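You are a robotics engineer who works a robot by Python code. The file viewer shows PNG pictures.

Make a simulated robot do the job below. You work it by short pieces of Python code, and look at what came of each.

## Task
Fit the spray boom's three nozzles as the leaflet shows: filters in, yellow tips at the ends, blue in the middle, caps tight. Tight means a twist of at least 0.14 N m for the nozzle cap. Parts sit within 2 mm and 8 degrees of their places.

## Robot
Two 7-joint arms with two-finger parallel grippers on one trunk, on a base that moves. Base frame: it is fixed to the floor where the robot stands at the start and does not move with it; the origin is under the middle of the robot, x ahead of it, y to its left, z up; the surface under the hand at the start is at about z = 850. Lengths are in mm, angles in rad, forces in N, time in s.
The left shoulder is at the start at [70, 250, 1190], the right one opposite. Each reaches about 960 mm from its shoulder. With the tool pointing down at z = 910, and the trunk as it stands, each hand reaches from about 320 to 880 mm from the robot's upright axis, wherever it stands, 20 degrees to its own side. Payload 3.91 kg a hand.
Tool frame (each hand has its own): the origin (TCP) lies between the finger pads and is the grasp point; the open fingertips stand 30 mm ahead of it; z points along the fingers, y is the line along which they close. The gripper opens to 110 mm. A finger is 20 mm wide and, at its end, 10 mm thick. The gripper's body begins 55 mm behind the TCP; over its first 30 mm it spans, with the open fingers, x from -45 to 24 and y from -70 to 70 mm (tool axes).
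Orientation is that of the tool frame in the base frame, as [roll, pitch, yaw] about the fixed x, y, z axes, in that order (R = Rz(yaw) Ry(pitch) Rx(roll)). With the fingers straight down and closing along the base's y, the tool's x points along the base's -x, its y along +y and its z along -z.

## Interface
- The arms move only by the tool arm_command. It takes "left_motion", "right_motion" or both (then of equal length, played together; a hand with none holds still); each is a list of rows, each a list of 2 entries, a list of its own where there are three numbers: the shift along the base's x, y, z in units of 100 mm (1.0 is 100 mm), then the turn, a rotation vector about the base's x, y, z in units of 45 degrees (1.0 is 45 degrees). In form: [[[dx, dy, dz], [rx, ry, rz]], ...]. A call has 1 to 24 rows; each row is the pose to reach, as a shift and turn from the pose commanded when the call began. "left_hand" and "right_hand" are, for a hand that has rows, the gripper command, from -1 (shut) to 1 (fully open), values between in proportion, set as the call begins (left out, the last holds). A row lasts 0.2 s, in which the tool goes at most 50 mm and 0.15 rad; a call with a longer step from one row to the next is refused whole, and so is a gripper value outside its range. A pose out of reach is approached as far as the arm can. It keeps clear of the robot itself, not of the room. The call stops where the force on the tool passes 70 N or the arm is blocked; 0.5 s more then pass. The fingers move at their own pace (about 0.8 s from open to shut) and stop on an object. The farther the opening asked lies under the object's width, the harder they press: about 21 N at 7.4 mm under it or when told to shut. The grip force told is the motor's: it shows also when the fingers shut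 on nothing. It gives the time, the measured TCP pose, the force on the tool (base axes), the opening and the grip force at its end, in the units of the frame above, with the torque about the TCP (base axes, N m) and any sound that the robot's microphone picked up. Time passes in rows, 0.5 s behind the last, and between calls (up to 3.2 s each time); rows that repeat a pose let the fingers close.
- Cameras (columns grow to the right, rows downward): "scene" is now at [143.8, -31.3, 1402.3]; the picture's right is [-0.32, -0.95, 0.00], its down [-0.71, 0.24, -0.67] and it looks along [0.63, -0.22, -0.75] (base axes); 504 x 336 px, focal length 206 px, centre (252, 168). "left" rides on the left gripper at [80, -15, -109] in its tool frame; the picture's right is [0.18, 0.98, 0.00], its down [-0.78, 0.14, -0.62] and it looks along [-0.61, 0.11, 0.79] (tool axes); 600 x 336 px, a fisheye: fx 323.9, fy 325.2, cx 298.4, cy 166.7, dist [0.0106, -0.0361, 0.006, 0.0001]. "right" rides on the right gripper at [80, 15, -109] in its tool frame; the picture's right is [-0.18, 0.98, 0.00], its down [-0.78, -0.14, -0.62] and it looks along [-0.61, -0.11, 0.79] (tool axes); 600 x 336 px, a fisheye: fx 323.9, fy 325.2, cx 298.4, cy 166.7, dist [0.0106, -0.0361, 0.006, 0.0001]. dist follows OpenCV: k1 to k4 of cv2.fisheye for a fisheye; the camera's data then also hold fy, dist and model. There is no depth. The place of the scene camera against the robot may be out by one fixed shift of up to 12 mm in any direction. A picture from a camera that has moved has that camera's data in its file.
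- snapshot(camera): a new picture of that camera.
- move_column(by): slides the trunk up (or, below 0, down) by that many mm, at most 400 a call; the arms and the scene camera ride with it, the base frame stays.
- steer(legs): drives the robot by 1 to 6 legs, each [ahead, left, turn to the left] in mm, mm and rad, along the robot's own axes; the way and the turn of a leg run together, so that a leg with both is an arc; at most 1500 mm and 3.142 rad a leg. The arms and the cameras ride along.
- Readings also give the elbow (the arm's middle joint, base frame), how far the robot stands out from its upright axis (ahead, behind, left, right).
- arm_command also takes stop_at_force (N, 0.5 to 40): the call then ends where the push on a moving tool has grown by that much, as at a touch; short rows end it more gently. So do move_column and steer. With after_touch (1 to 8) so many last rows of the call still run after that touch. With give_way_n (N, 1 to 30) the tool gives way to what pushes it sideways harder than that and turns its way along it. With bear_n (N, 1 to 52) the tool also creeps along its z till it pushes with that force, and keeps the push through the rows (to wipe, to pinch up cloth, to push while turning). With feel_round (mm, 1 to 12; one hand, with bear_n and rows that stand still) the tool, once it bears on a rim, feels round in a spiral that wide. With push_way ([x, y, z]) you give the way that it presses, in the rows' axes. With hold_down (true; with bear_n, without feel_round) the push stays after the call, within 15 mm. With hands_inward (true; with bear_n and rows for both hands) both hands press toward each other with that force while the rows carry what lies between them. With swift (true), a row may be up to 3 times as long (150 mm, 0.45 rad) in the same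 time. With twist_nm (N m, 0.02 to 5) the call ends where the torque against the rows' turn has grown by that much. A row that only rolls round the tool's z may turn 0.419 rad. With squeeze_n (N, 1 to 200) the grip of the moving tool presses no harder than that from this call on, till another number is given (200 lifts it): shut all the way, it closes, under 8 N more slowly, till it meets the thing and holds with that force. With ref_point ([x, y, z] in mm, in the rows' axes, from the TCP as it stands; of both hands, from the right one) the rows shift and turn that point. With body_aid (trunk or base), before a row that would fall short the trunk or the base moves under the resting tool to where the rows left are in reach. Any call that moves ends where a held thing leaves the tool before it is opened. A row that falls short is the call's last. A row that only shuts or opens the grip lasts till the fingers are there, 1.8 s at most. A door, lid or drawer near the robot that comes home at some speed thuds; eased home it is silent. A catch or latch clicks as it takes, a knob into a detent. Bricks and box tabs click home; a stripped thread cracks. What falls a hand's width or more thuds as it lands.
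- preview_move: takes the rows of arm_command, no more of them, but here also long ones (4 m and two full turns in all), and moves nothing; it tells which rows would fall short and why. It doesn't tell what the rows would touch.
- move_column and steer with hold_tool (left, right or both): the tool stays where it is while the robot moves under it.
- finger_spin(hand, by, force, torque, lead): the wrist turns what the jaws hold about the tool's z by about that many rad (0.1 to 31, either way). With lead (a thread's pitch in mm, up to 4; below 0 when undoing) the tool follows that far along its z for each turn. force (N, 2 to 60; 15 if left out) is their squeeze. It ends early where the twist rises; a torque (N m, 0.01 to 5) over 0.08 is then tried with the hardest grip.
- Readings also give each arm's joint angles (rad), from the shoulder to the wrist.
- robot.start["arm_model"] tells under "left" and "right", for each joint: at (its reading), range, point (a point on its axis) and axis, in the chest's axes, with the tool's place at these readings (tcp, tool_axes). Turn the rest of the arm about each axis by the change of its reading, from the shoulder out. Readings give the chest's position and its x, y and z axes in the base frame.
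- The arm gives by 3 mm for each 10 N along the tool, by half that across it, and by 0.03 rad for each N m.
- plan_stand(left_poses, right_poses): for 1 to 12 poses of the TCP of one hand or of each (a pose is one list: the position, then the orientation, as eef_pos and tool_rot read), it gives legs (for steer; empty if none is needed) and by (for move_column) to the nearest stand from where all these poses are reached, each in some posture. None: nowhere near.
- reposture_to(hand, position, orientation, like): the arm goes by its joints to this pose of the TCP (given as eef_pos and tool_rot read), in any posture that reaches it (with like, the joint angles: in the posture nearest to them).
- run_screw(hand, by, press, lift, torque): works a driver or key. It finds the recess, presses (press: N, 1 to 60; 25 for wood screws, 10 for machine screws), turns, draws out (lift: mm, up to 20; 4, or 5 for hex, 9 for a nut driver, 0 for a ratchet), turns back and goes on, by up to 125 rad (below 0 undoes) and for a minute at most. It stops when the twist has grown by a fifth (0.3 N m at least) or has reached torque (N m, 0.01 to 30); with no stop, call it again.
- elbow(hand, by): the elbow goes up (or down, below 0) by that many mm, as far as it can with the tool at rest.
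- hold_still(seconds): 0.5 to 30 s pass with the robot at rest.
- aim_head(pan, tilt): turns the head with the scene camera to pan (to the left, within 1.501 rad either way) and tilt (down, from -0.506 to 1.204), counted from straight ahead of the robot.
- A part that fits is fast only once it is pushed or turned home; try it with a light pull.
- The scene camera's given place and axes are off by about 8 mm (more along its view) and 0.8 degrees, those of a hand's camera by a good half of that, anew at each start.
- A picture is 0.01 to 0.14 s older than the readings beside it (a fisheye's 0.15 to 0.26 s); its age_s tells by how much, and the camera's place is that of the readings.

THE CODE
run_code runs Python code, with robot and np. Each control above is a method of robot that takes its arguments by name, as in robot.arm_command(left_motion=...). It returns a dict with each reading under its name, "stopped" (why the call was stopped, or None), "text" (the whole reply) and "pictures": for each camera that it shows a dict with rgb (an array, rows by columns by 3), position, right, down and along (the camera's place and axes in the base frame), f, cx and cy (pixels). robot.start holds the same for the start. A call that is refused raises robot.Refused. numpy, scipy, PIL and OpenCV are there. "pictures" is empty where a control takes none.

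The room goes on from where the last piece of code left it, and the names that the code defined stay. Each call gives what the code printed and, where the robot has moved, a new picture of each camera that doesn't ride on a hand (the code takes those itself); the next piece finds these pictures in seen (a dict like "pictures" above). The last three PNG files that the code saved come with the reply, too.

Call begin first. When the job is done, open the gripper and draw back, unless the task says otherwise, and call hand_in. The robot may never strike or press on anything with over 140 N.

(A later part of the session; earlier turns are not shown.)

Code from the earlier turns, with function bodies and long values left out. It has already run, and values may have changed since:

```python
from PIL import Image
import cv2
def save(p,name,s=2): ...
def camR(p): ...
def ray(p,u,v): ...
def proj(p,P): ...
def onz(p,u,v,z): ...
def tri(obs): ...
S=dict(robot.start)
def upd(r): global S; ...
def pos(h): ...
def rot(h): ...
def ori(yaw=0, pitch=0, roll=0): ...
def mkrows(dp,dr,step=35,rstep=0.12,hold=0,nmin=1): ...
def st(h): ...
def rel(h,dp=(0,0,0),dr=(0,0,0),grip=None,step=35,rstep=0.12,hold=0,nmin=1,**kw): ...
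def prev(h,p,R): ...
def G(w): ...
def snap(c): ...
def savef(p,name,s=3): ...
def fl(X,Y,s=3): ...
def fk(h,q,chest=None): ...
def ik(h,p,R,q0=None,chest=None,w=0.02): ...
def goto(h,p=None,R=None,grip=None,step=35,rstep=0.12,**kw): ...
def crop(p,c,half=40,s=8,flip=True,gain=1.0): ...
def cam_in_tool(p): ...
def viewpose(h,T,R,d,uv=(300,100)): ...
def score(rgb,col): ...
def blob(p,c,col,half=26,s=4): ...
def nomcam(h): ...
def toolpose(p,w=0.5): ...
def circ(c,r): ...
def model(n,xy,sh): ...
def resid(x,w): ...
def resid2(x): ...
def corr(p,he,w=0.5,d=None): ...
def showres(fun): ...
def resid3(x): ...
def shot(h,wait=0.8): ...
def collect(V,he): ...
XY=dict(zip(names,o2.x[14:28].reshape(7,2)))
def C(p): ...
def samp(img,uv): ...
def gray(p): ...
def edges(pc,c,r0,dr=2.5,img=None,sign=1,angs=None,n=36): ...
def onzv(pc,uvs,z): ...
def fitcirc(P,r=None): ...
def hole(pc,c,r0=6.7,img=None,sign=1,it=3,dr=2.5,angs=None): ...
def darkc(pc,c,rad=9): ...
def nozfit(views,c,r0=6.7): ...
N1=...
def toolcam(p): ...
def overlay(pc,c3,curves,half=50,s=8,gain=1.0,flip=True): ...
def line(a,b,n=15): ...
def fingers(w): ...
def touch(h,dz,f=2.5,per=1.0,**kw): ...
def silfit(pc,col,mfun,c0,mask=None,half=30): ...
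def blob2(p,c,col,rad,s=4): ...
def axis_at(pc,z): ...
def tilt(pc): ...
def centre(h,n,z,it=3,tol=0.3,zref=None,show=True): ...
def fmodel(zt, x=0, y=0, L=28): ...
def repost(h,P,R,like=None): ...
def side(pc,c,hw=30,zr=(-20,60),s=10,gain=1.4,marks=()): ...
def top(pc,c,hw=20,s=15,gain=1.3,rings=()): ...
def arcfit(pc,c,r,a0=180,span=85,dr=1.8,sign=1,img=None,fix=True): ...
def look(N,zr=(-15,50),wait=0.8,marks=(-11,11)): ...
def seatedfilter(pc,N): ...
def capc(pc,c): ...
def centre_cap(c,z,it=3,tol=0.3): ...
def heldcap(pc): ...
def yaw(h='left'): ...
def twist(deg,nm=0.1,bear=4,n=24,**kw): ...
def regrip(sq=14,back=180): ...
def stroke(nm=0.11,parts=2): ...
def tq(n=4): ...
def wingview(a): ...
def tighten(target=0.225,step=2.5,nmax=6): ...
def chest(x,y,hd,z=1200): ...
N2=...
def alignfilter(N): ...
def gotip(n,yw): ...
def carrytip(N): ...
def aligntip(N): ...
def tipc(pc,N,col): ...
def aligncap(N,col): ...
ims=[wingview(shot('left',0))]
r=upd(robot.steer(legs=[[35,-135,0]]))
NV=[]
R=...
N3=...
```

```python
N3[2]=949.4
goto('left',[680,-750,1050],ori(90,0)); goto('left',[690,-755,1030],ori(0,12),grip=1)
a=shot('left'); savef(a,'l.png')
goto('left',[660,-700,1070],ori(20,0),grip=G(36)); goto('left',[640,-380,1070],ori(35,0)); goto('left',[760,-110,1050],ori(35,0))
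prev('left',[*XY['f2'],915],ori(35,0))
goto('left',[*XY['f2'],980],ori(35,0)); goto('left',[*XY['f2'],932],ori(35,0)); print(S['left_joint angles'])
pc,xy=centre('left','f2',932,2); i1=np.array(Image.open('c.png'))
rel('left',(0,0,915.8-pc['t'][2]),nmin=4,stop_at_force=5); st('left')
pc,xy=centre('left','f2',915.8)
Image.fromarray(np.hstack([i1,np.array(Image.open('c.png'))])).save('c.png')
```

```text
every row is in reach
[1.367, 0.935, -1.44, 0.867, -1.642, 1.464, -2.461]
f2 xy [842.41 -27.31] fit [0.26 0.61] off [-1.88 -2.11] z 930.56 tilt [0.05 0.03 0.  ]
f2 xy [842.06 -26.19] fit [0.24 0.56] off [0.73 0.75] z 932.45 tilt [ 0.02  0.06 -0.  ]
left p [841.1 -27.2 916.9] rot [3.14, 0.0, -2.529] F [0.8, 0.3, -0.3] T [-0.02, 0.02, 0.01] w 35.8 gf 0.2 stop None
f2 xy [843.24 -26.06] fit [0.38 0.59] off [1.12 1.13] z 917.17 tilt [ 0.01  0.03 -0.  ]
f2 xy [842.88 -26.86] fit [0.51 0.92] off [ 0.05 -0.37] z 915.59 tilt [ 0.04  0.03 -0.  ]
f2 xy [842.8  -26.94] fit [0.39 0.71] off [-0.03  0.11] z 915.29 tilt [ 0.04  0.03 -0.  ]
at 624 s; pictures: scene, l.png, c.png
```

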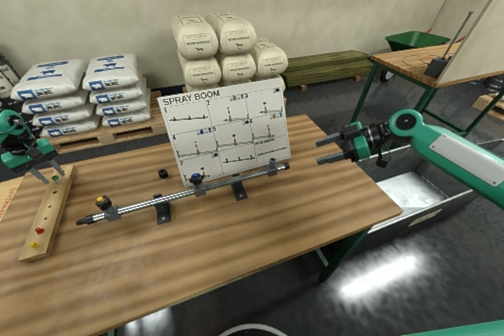

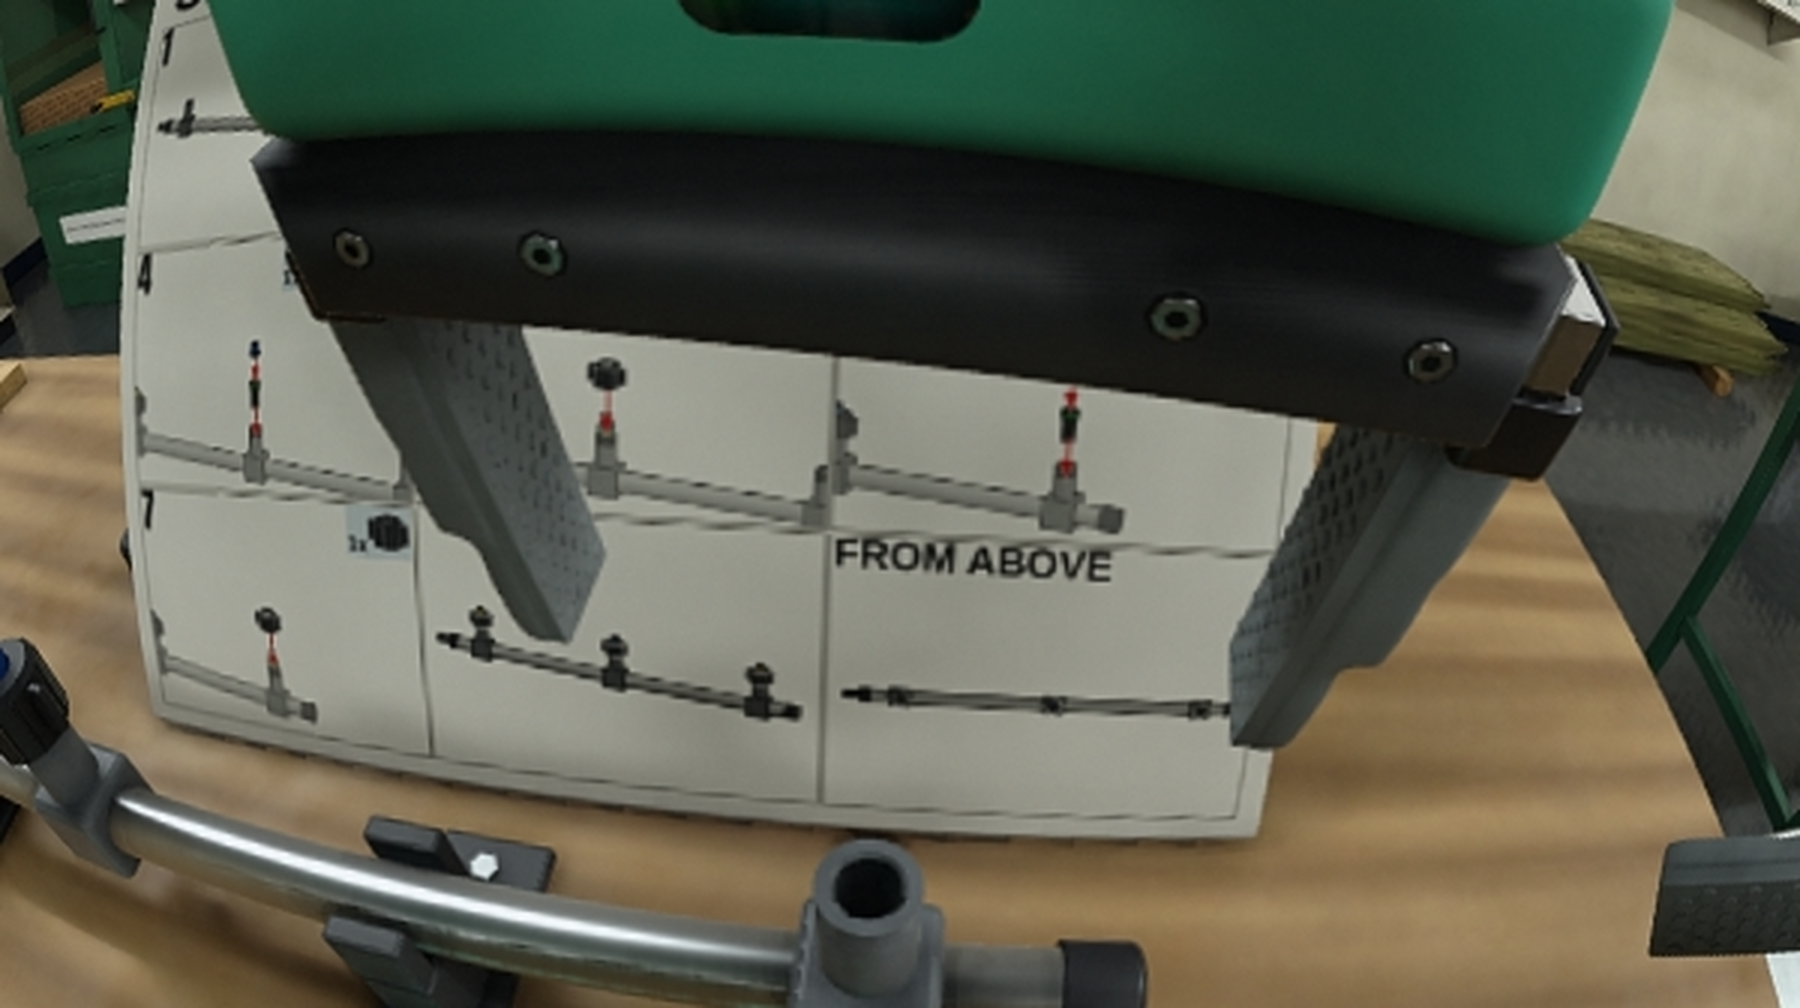

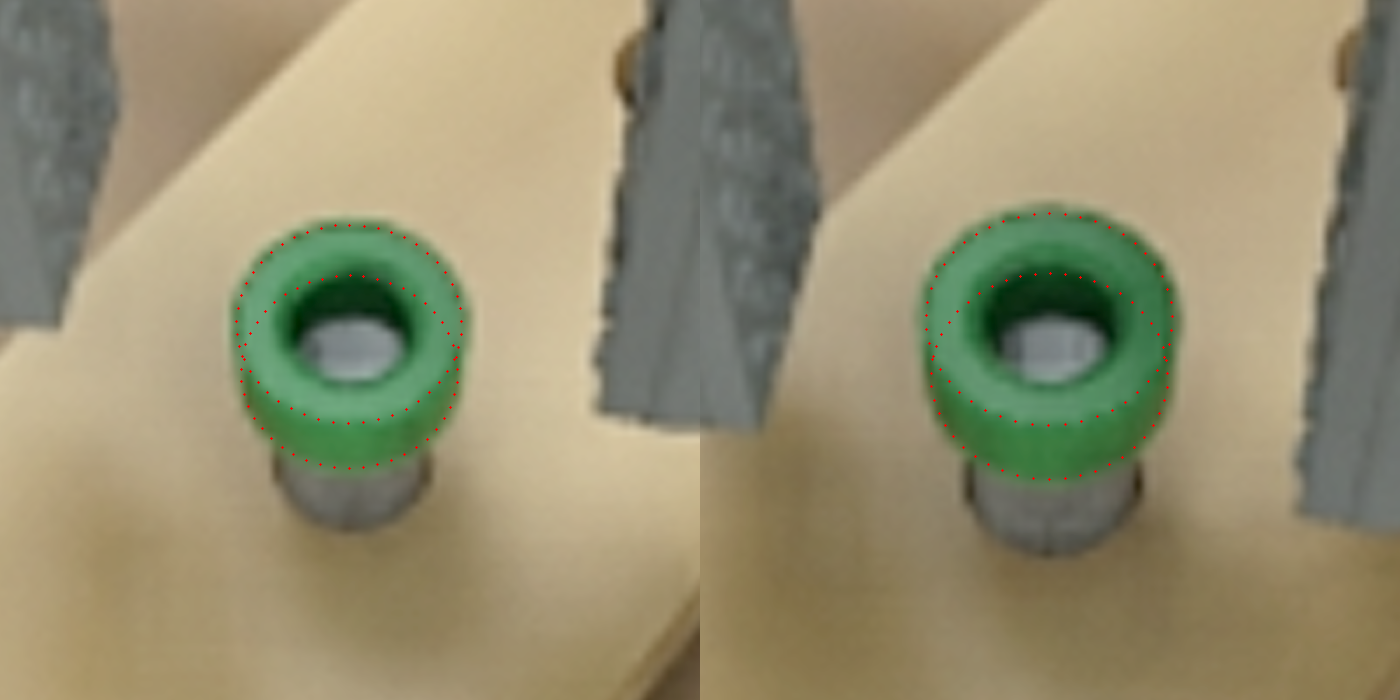

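```python
rel('left',grip=-1,squeeze_n=14,hold=8); st('left')
r=rel('left',(0,0,30),nmin=10,stop_at_force=6); st('left')
assert not r['stopped'] and 15<S['left_grip_width']<19
rel('left',(-10,0,50)); goto('left',[740,-130,1075],ori(25,0)); goto('left',[650,-450,1075],ori(10,0)); goto('left',[*N3[:2],1070],ori(0,0)); goto('left',[*N3[:2],1025],ori(0,0))
hc,fb,fc=alignfilter(N3)
```

```text
left p [843.4 -26.9 915.7] rot [-3.142, -0.002, -2.529] F [0.0, -0.9, 1.1] T [0.0, 0.02, 0.02] w 16.5 gf 12.5 stop None
left p [842.5 -26.3 946. ] rot [-3.142, -0.002, -2.529] F [0.0, 0.0, 0.6] T [-0.01, 0.01, 0.01] w 16.5 gf 12.2 stop None
left p [ 680.4 -751.2 1026.1] rot [3.139, -0.006, 3.139] F [0.4, 0.3, -0.5] T [0.05, 0.02, -0.04] w 16.3 gf 12.5 stop None
t [ 680.77 -750.23 1025.9 ] tilt [ 0.14  0.33 -0.  ]
hole [ 680.32 -750.62  949.4 ] 0.1 axis [ 680.46 -750.1   970.9 ] filter [ 680.56 -749.95  970.9 ] 0.15 d [-0.24 -0.67]
at 639 s; pictures: scene, c.png, c0.png
```

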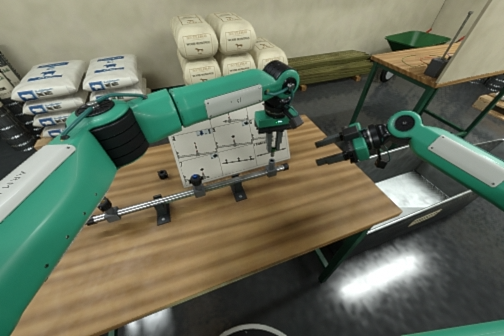

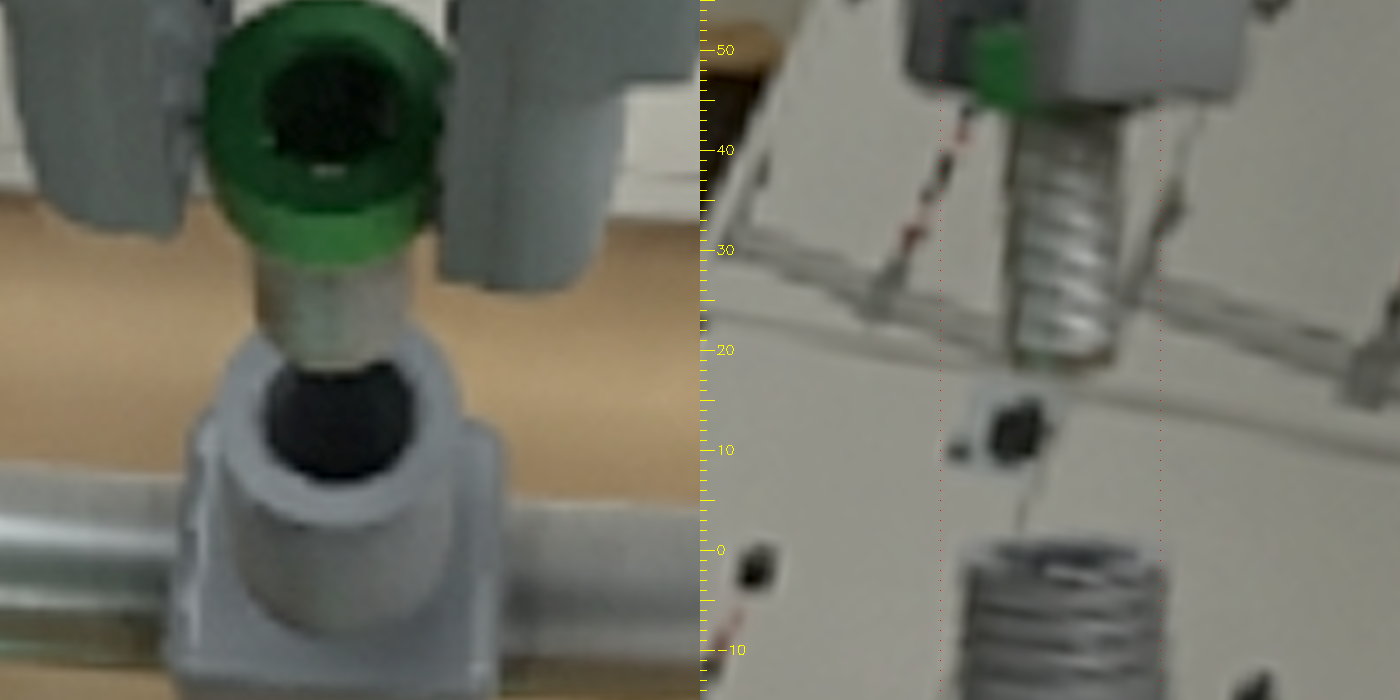

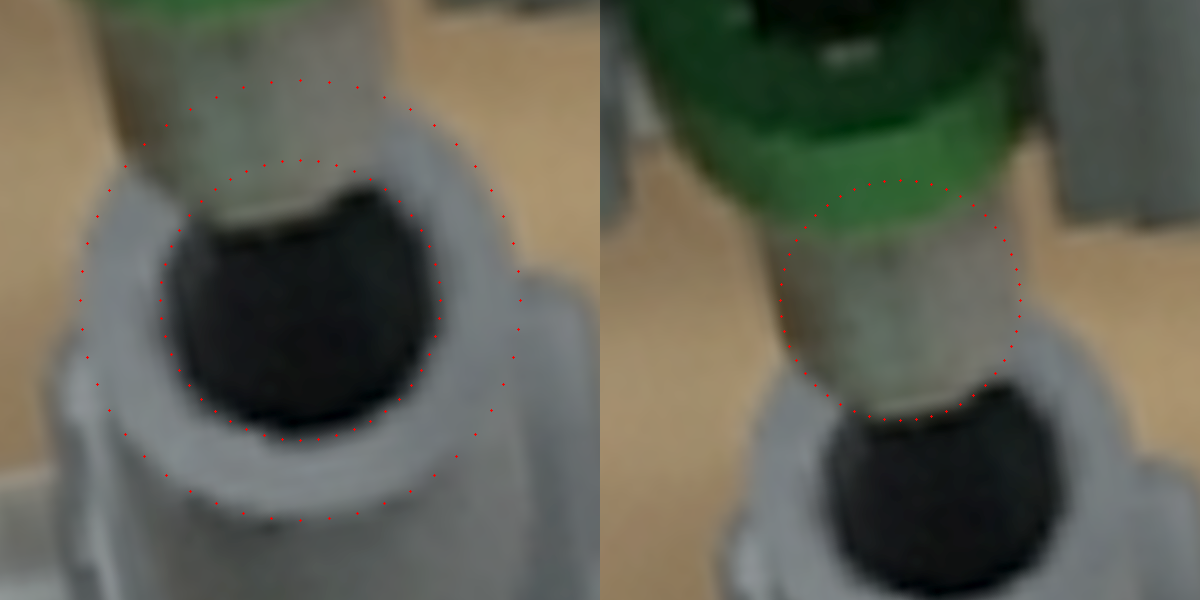

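```python
rel('left',(-0.2,-0.65,-14),nmin=4,stop_at_force=4); st('left')
r=touch('left',-24,3.5,1.2); st('left')
if not r['stopped']:
    r=rel('left',(0,0,-11),nmin=15,stop_at_force=3.5); st('left')
pc=look(N3); Image.open('c.png').save('c0.png')
if pc['t'][2]<983:
    rel('left',grip=G(30),hold=3); rel('left',(0,0,25),nmin=4); pc=look(N3)
```

```text
left p [ 678.8 -752.7 1012.4] rot [3.139, -0.006, 3.141] F [0.2, 0.6, 0.8] T [-0.01, 0.0, 0.03] w 16.3 gf 11.6 stop None
left p [ 679.  -753.1  988.4] rot [3.139, -0.006, 3.141] F [0.0, -1.1, -0.5] T [0.02, 0.01, 0.04] w 16.1 gf 11.2 stop None
left p [ 679.5 -752.4  981.7] rot [3.139, -0.006, 3.139] F [1.2, -0.7, 0.6] T [0.0, 0.01, 0.01] w 16.1 gf 12.0 stop stopped in row 13 (left hand): the force on the tool changed by as much as was asked; the commanded pose now lies on the row's line, as far along as the tool got
left p [ 679.5 -752.3  981.7] rot [3.139, -0.006, 3.139] F [0.4, -0.4, 0.7] T [-0.04, 0.0, -0.02] w 16.1 gf 11.8 stop None
t [ 679.24 -752.23  981.61] tilt [ 0.13  0.32 -0.  ]
left p [ 678.7 -752.3 1006.7] rot [3.137, -0.007, 3.136] F [-1.1, -0.2, -0.1] T [0.01, -0.02, -0.01] w 30.2 gf 0.1 stop None
t [ 678.75 -752.9  1006.95] tilt [ 0.21  0.39 -0.  ]
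at 652 s; pictures: scene, c0.png, c.png
```

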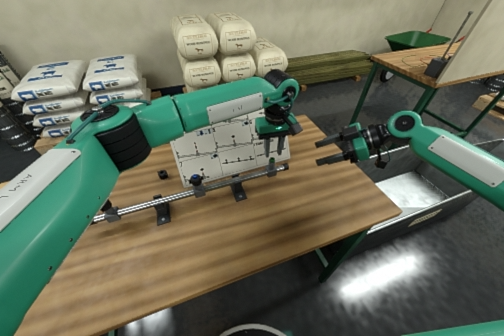

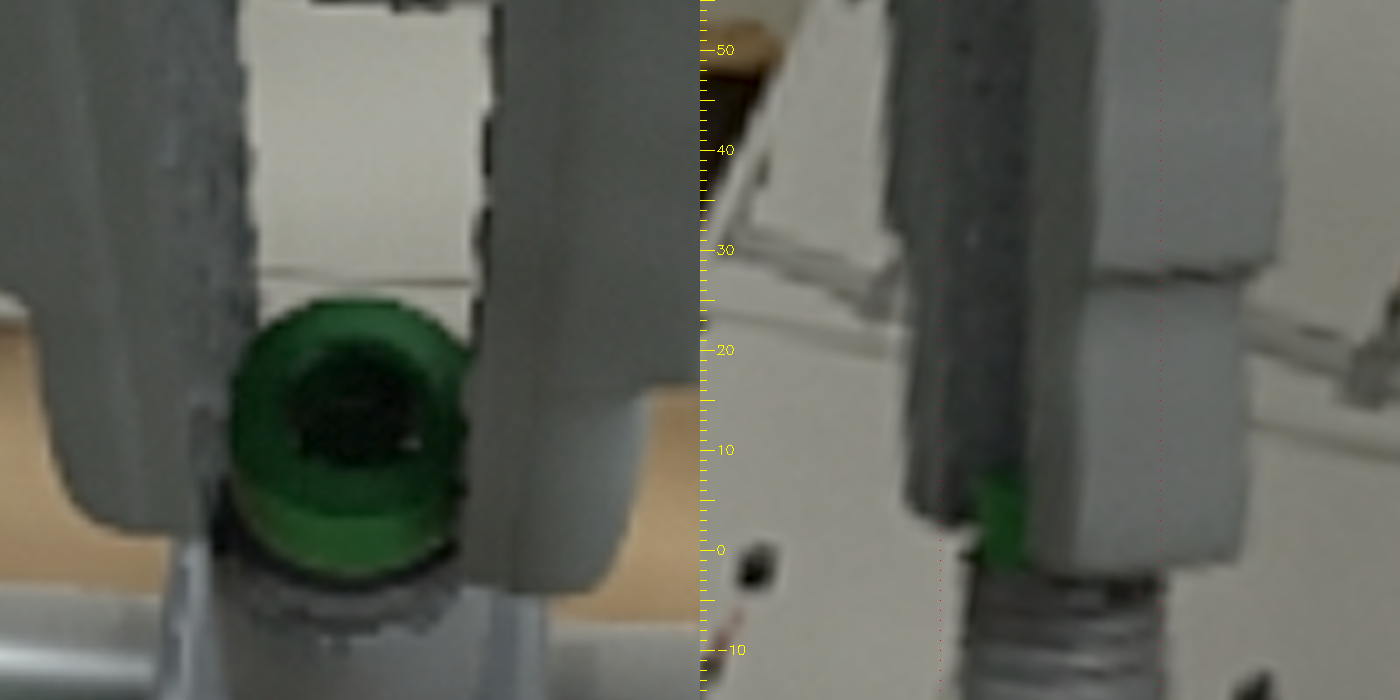

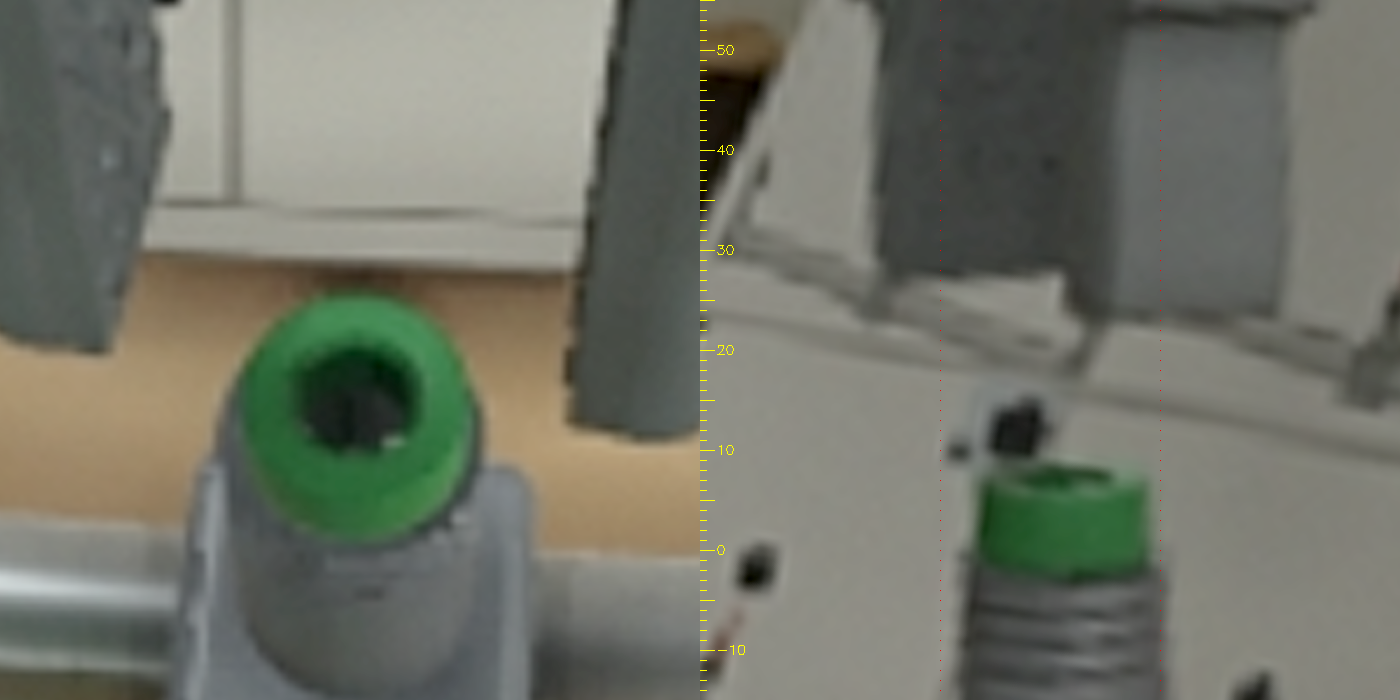

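```python
rel('left',(0,0,60)); goto('left',[610,-350,1070],ori(10,0)); pc=gotip('y1',10); print(S['left_joint angles'])
```

```text
y1 xy [597.18 -52.56] fit [-1.77  3.26] off [ 0.14 -0.67] z 921.17 tilt [-0.18 -0.12 -0.  ]
y1 xy [597.74 -52.87] fit [-1.49  2.92] off [-0.16  0.42] z 919.9 tilt [-0.25 -0.11 -0.  ]
left p [596.7 -54.4 903.8] rot [-3.14, 0.001, -2.966] F [-0.3, 0.1, 0.2] T [0.0, 0.01, 0.01] w 32.3 gf 0.1 stop None
y1 xy [597.58 -52.95] fit [-0.78  2.21] off [0.58 1.01] z 903.31 tilt [-0.19 -0.13 -0.  ]
y1 xy [598.62 -52.71] fit [-1.2   1.68] off [-0.86 -0.4 ] z 903.33 tilt [-0.16 -0.09 -0.  ]
y1 xy [598.93 -51.55] fit [-0.83  2.16] off [0.9  0.13] z 903.93 tilt [-0.1  -0.12 -0.  ]
[1.222, 1.525, -1.531, 1.864, -1.679, 1.276, -2.466]
at 667 s; pictures: scene, c.png
```

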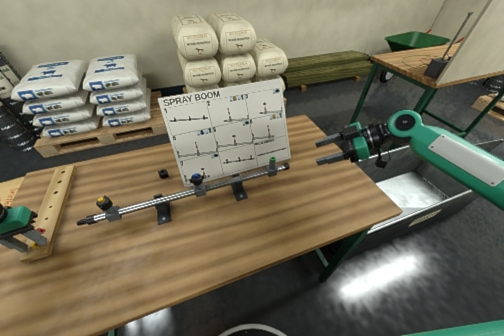

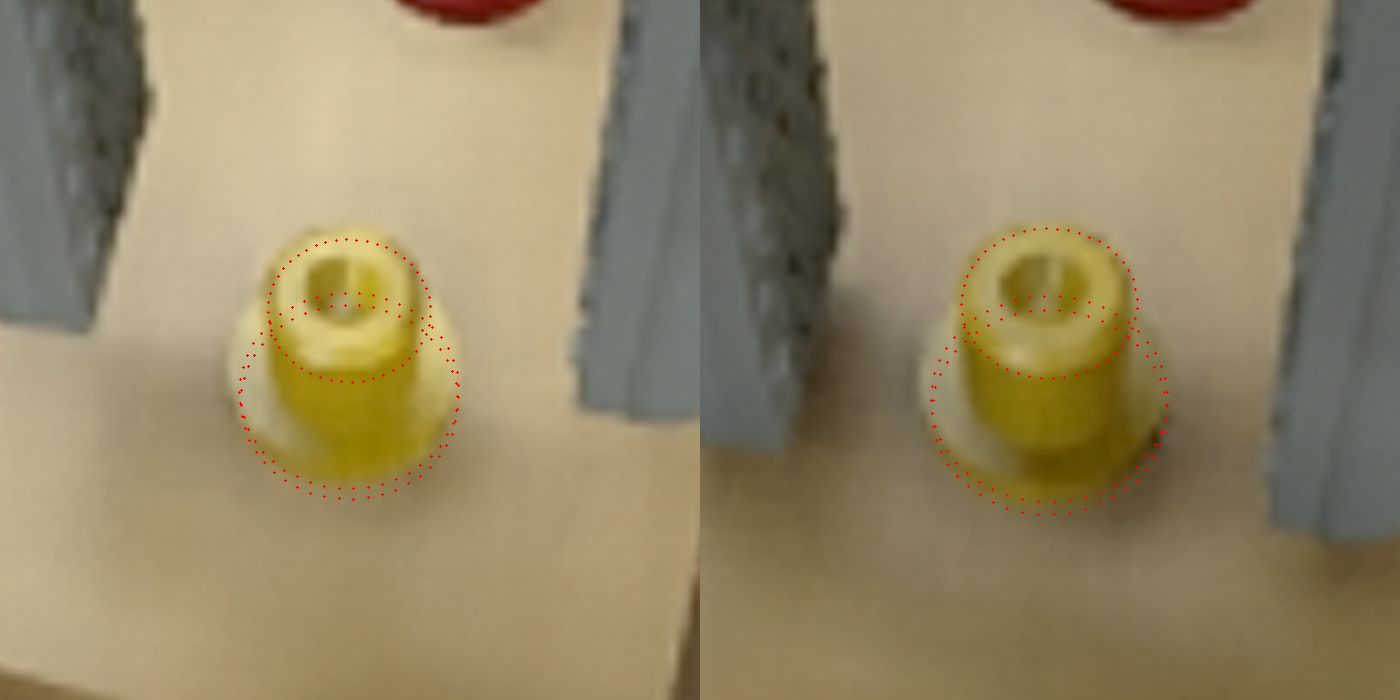

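```python
rel('left',(0.9,0.6,0)); 
rel('left',grip=-1,squeeze_n=14,hold=8); st('left')
r=rel('left',(0,0,20),nmin=10,stop_at_force=6); st('left'); assert not r['stopped'] and 9<S['left_grip_width']<13
rel('left',(0,0,145)); goto('left',[630,-400,1070],ori(5,0)); goto('left',[*N3[:2],1060],ori(0,0)); goto('left',[*N3[:2],1012],ori(0,0))
pc=aligntip(N3)
```

```text
left p [599.1 -52.1 902.4] rot [-3.138, -0.004, -2.965] F [-0.5, -0.6, -0.4] T [-0.04, 0.01, 0.02] w 11.0 gf 13.6 stop None
left p [598.5 -53.7 923.5] rot [-3.138, -0.004, -2.965] F [0.0, -0.2, 0.2] T [-0.03, 0.0, -0.04] w 11.0 gf 13.7 stop None
left p [ 680.  -750.2 1011.7] rot [3.138, -0.005, 3.138] F [0.9, -0.2, 0.7] T [0.03, 0.01, 0.01] w 11.0 gf 13.6 stop None
t [ 679.82 -749.39 1011.67] tilt [ 0.16  0.25 -0.  ]
filter outer [ 679.9  -751.51  949.4 ] 0.1 hole [ 678.8  -752.15  957.4 ] 3.77 0.05
axis [ 679.67 -749.29  976.77]
at 682 s; pictures: scene, c.png, c0.png
```

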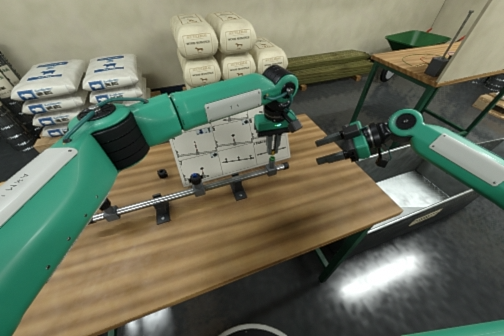

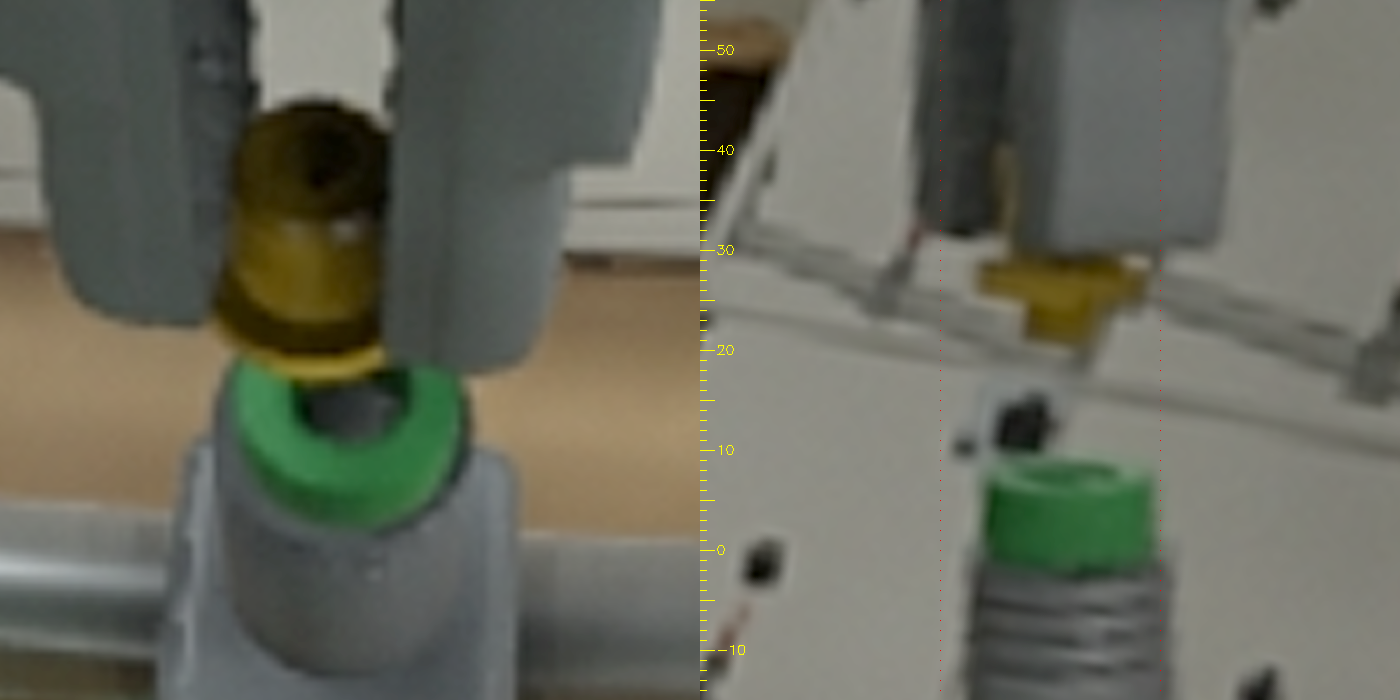

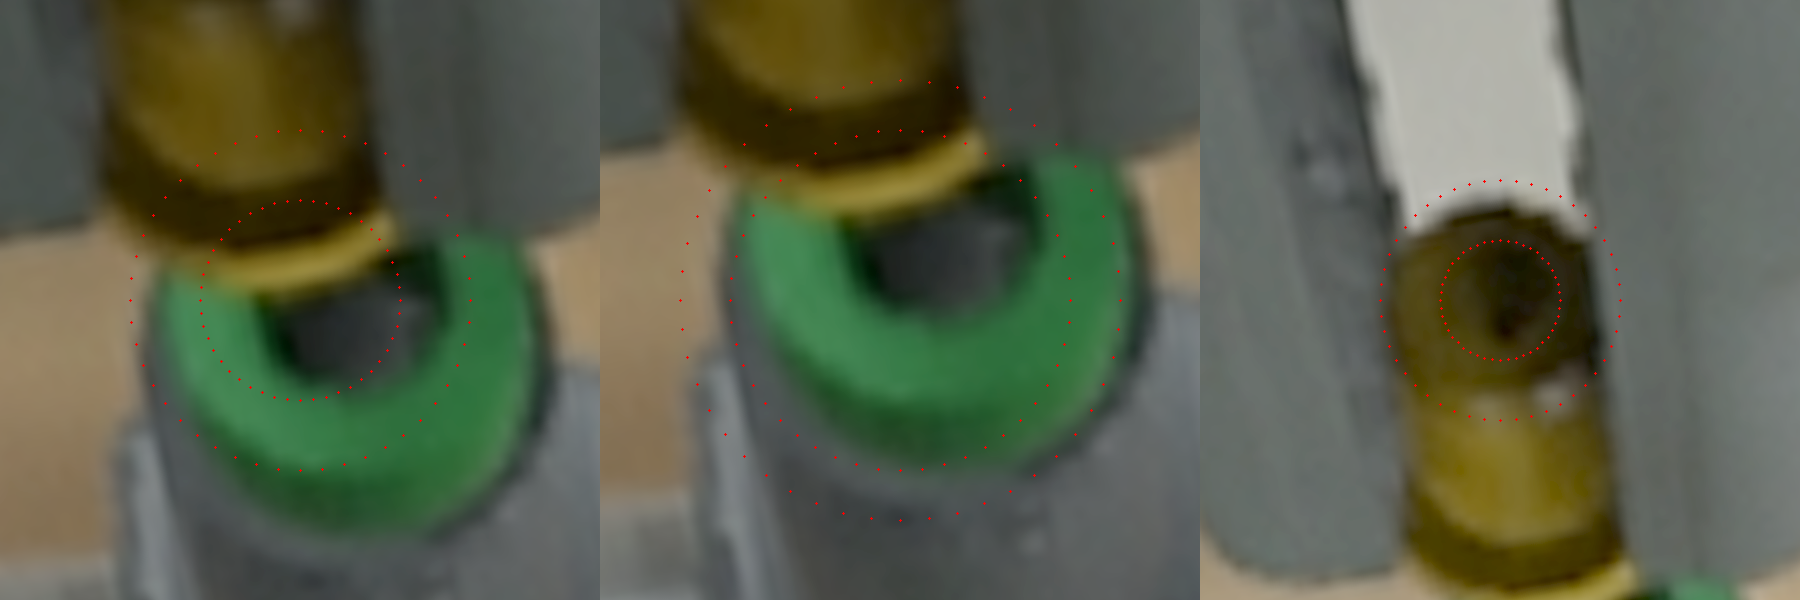

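```python
rel('left',(0.3,-2.2,-4),nmin=2,stop_at_force=4); pc=aligntip(N3)
```

```text
left p [ 679.4 -752.5 1007.1] rot [3.138, -0.005, 3.138] F [-0.1, -0.5, 0.8] T [-0.02, -0.01, -0.03] w 11.0 gf 13.3 stop None
t [ 679.81 -752.02 1007.24] tilt [ 0.22  0.21 -0.  ]
filter outer [ 679.53 -751.96  949.4 ] 0.14 hole [ 680.56 -752.03  957.4 ] 5.19 0.38
axis [ 679.68 -751.88  972.34]
at 684 s; pictures: scene, c.png, c0.png
```

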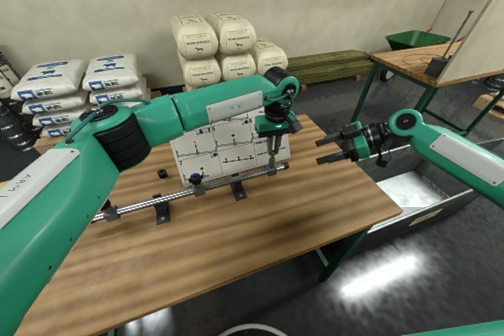

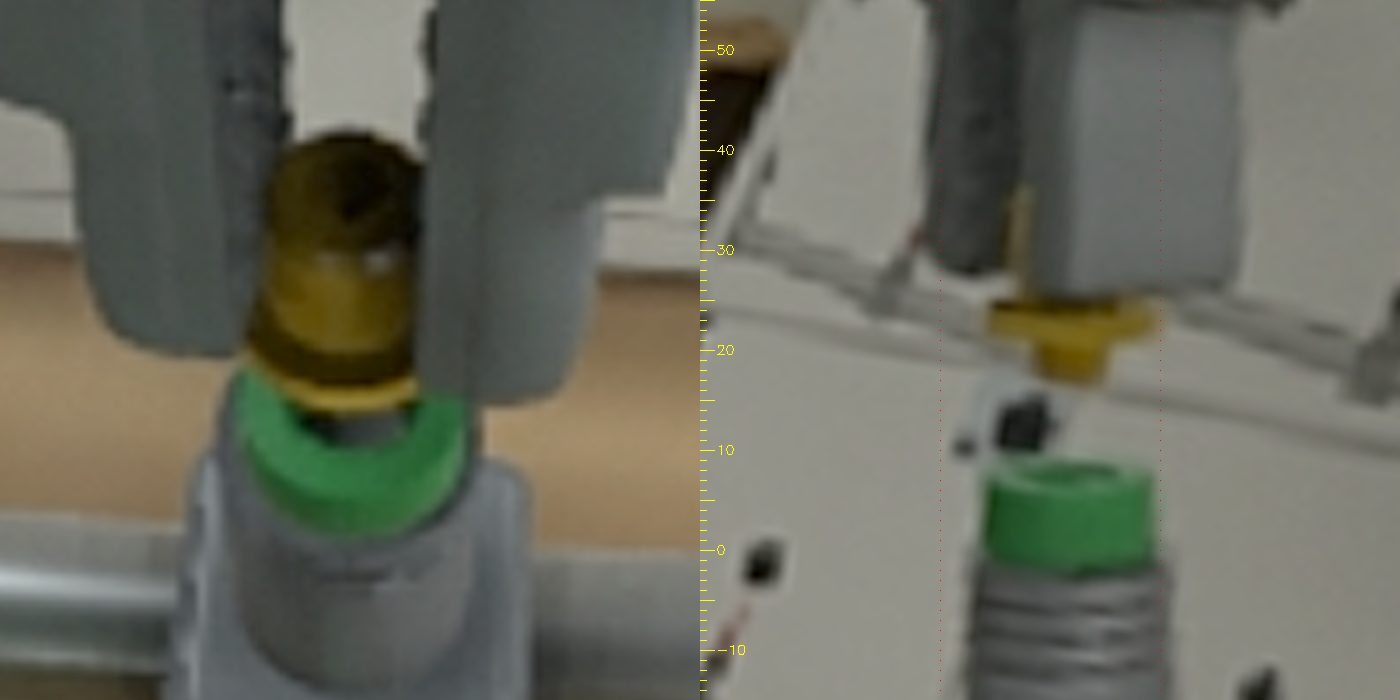

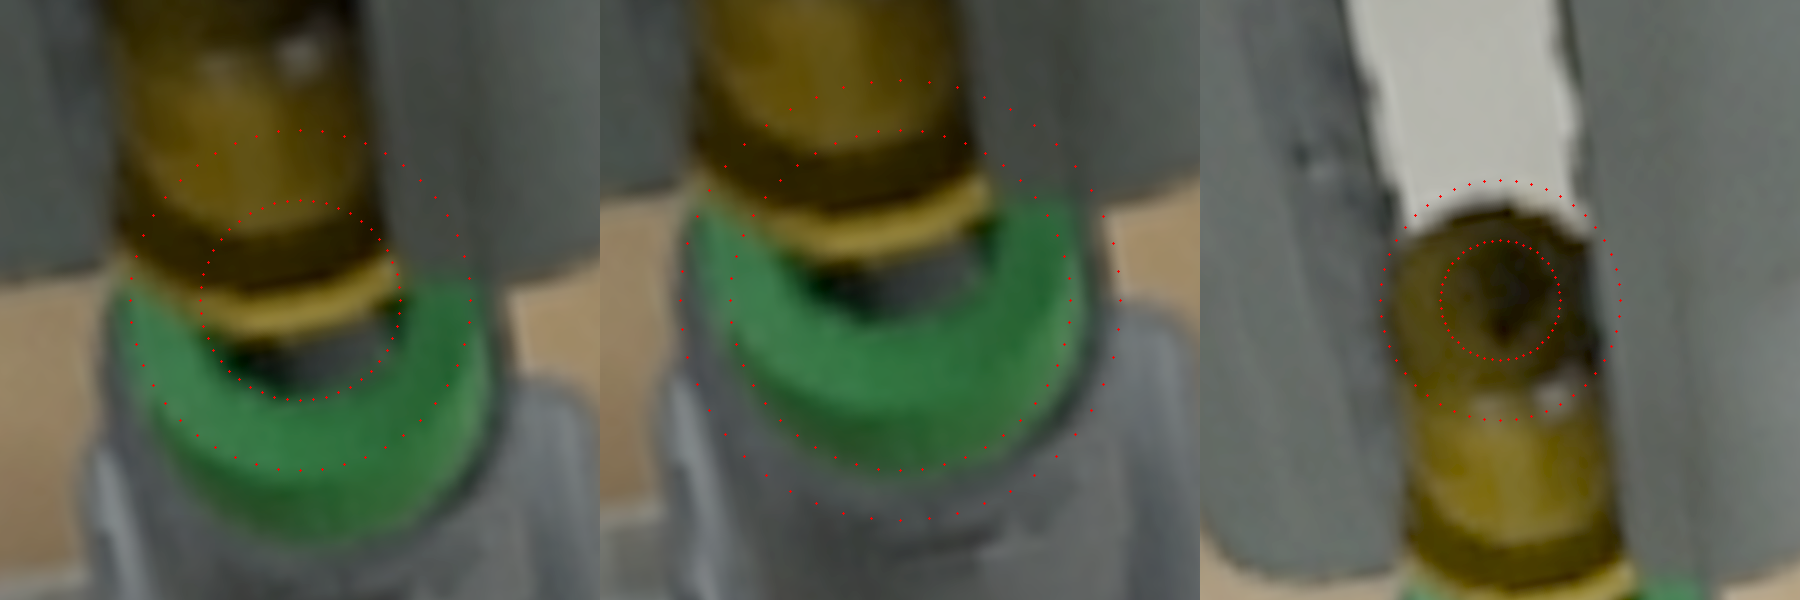

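```python
r=rel('left',(0.2,0.2,-6),nmin=3,stop_at_force=4)
r=touch('left',-13,3,0.7); st('left'); pc=look(N3)
```

```text
left p [ 680.7 -751.5  992.5] rot [3.14, -0.005, 3.138] F [-0.2, -0.5, 0.7] T [-0.06, 0.01, 0.03] w 11.0 gf 13.8 stop stopped in row 16 (left hand): the force on the tool changed by as much as was asked; the commanded pose now lies on the row's line, as far along as the tool got
left p [ 680.7 -751.5  992.5] rot [3.14, -0.005, 3.138] F [0.0, -0.1, 0.5] T [-0.03, -0.02, -0.01] w 11.0 gf 13.5 stop None
t [ 680.69 -751.13  992.53] tilt [ 0.07  0.27 -0.  ]
at 689 s; pictures: scene, c.png
```

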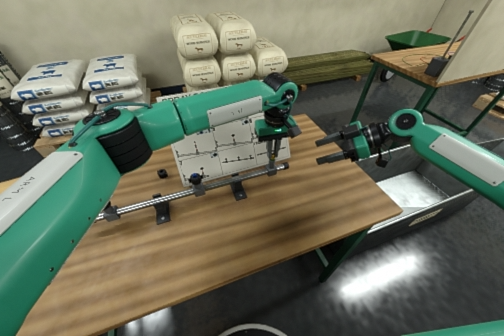

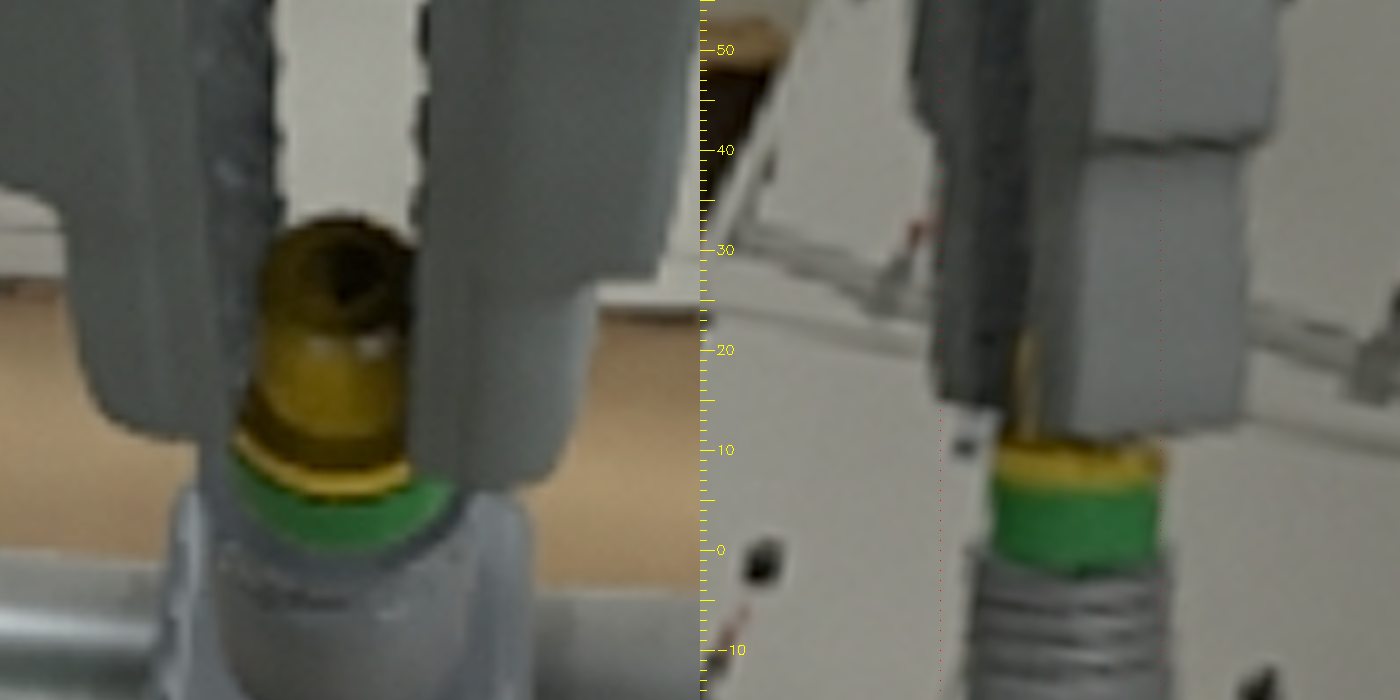

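```python
rel('left',(-0.8,0.1,0),nmin=2); pc=look(N3); Image.open('c.png').save('c0.png')
rel('left',grip=G(28),hold=3); rel('left',(0,0,35),nmin=5); pc=look(N3); tipc(pc,N3,'yellow')
rel('left',(0,0,45)); goto('left',[660,-420,1075],ori(0,10),grip=G(110))
goto('left',[700,-370,1030],ori(0,10)); e1=shot('left')
goto('left',[730,-290,1000],ori(-35,15)); e2=shot('left'); print(S['left_joint angles'])
Image.fromarray(np.vstack([cv2.resize(e['rgb'][::-1,::-1],None,fx=2,fy=2,interpolation=cv2.INTER_CUBIC) for e in (e1,e2)])).save('l.png')
```

```text
left p [ 679.8 -752.5  993.3] rot [3.138, -0.005, 3.138] F [0.4, 0.3, 1.0] T [-0.01, 0.01, 0.05] w 11.0 gf 14.1 stop None
t [ 680.32 -751.46  992.72] tilt [ 0.23  0.22 -0.  ]
left p [ 678.8 -751.9 1028.7] rot [3.138, -0.005, 3.138] F [0.5, -0.2, 0.0] T [0.02, -0.02, 0.0] w 27.9 gf 0.0 stop None
t [ 678.68 -751.26 1029.13] tilt [ 0.19  0.24 -0.  ]
tip [ 678.98 -751.29] [1.8  1.23]
[1.422, 1.063, -1.45, 1.822, -1.726, 1.326, -2.838]
at 702 s; pictures: scene, c0.png, c.png, l.png
```

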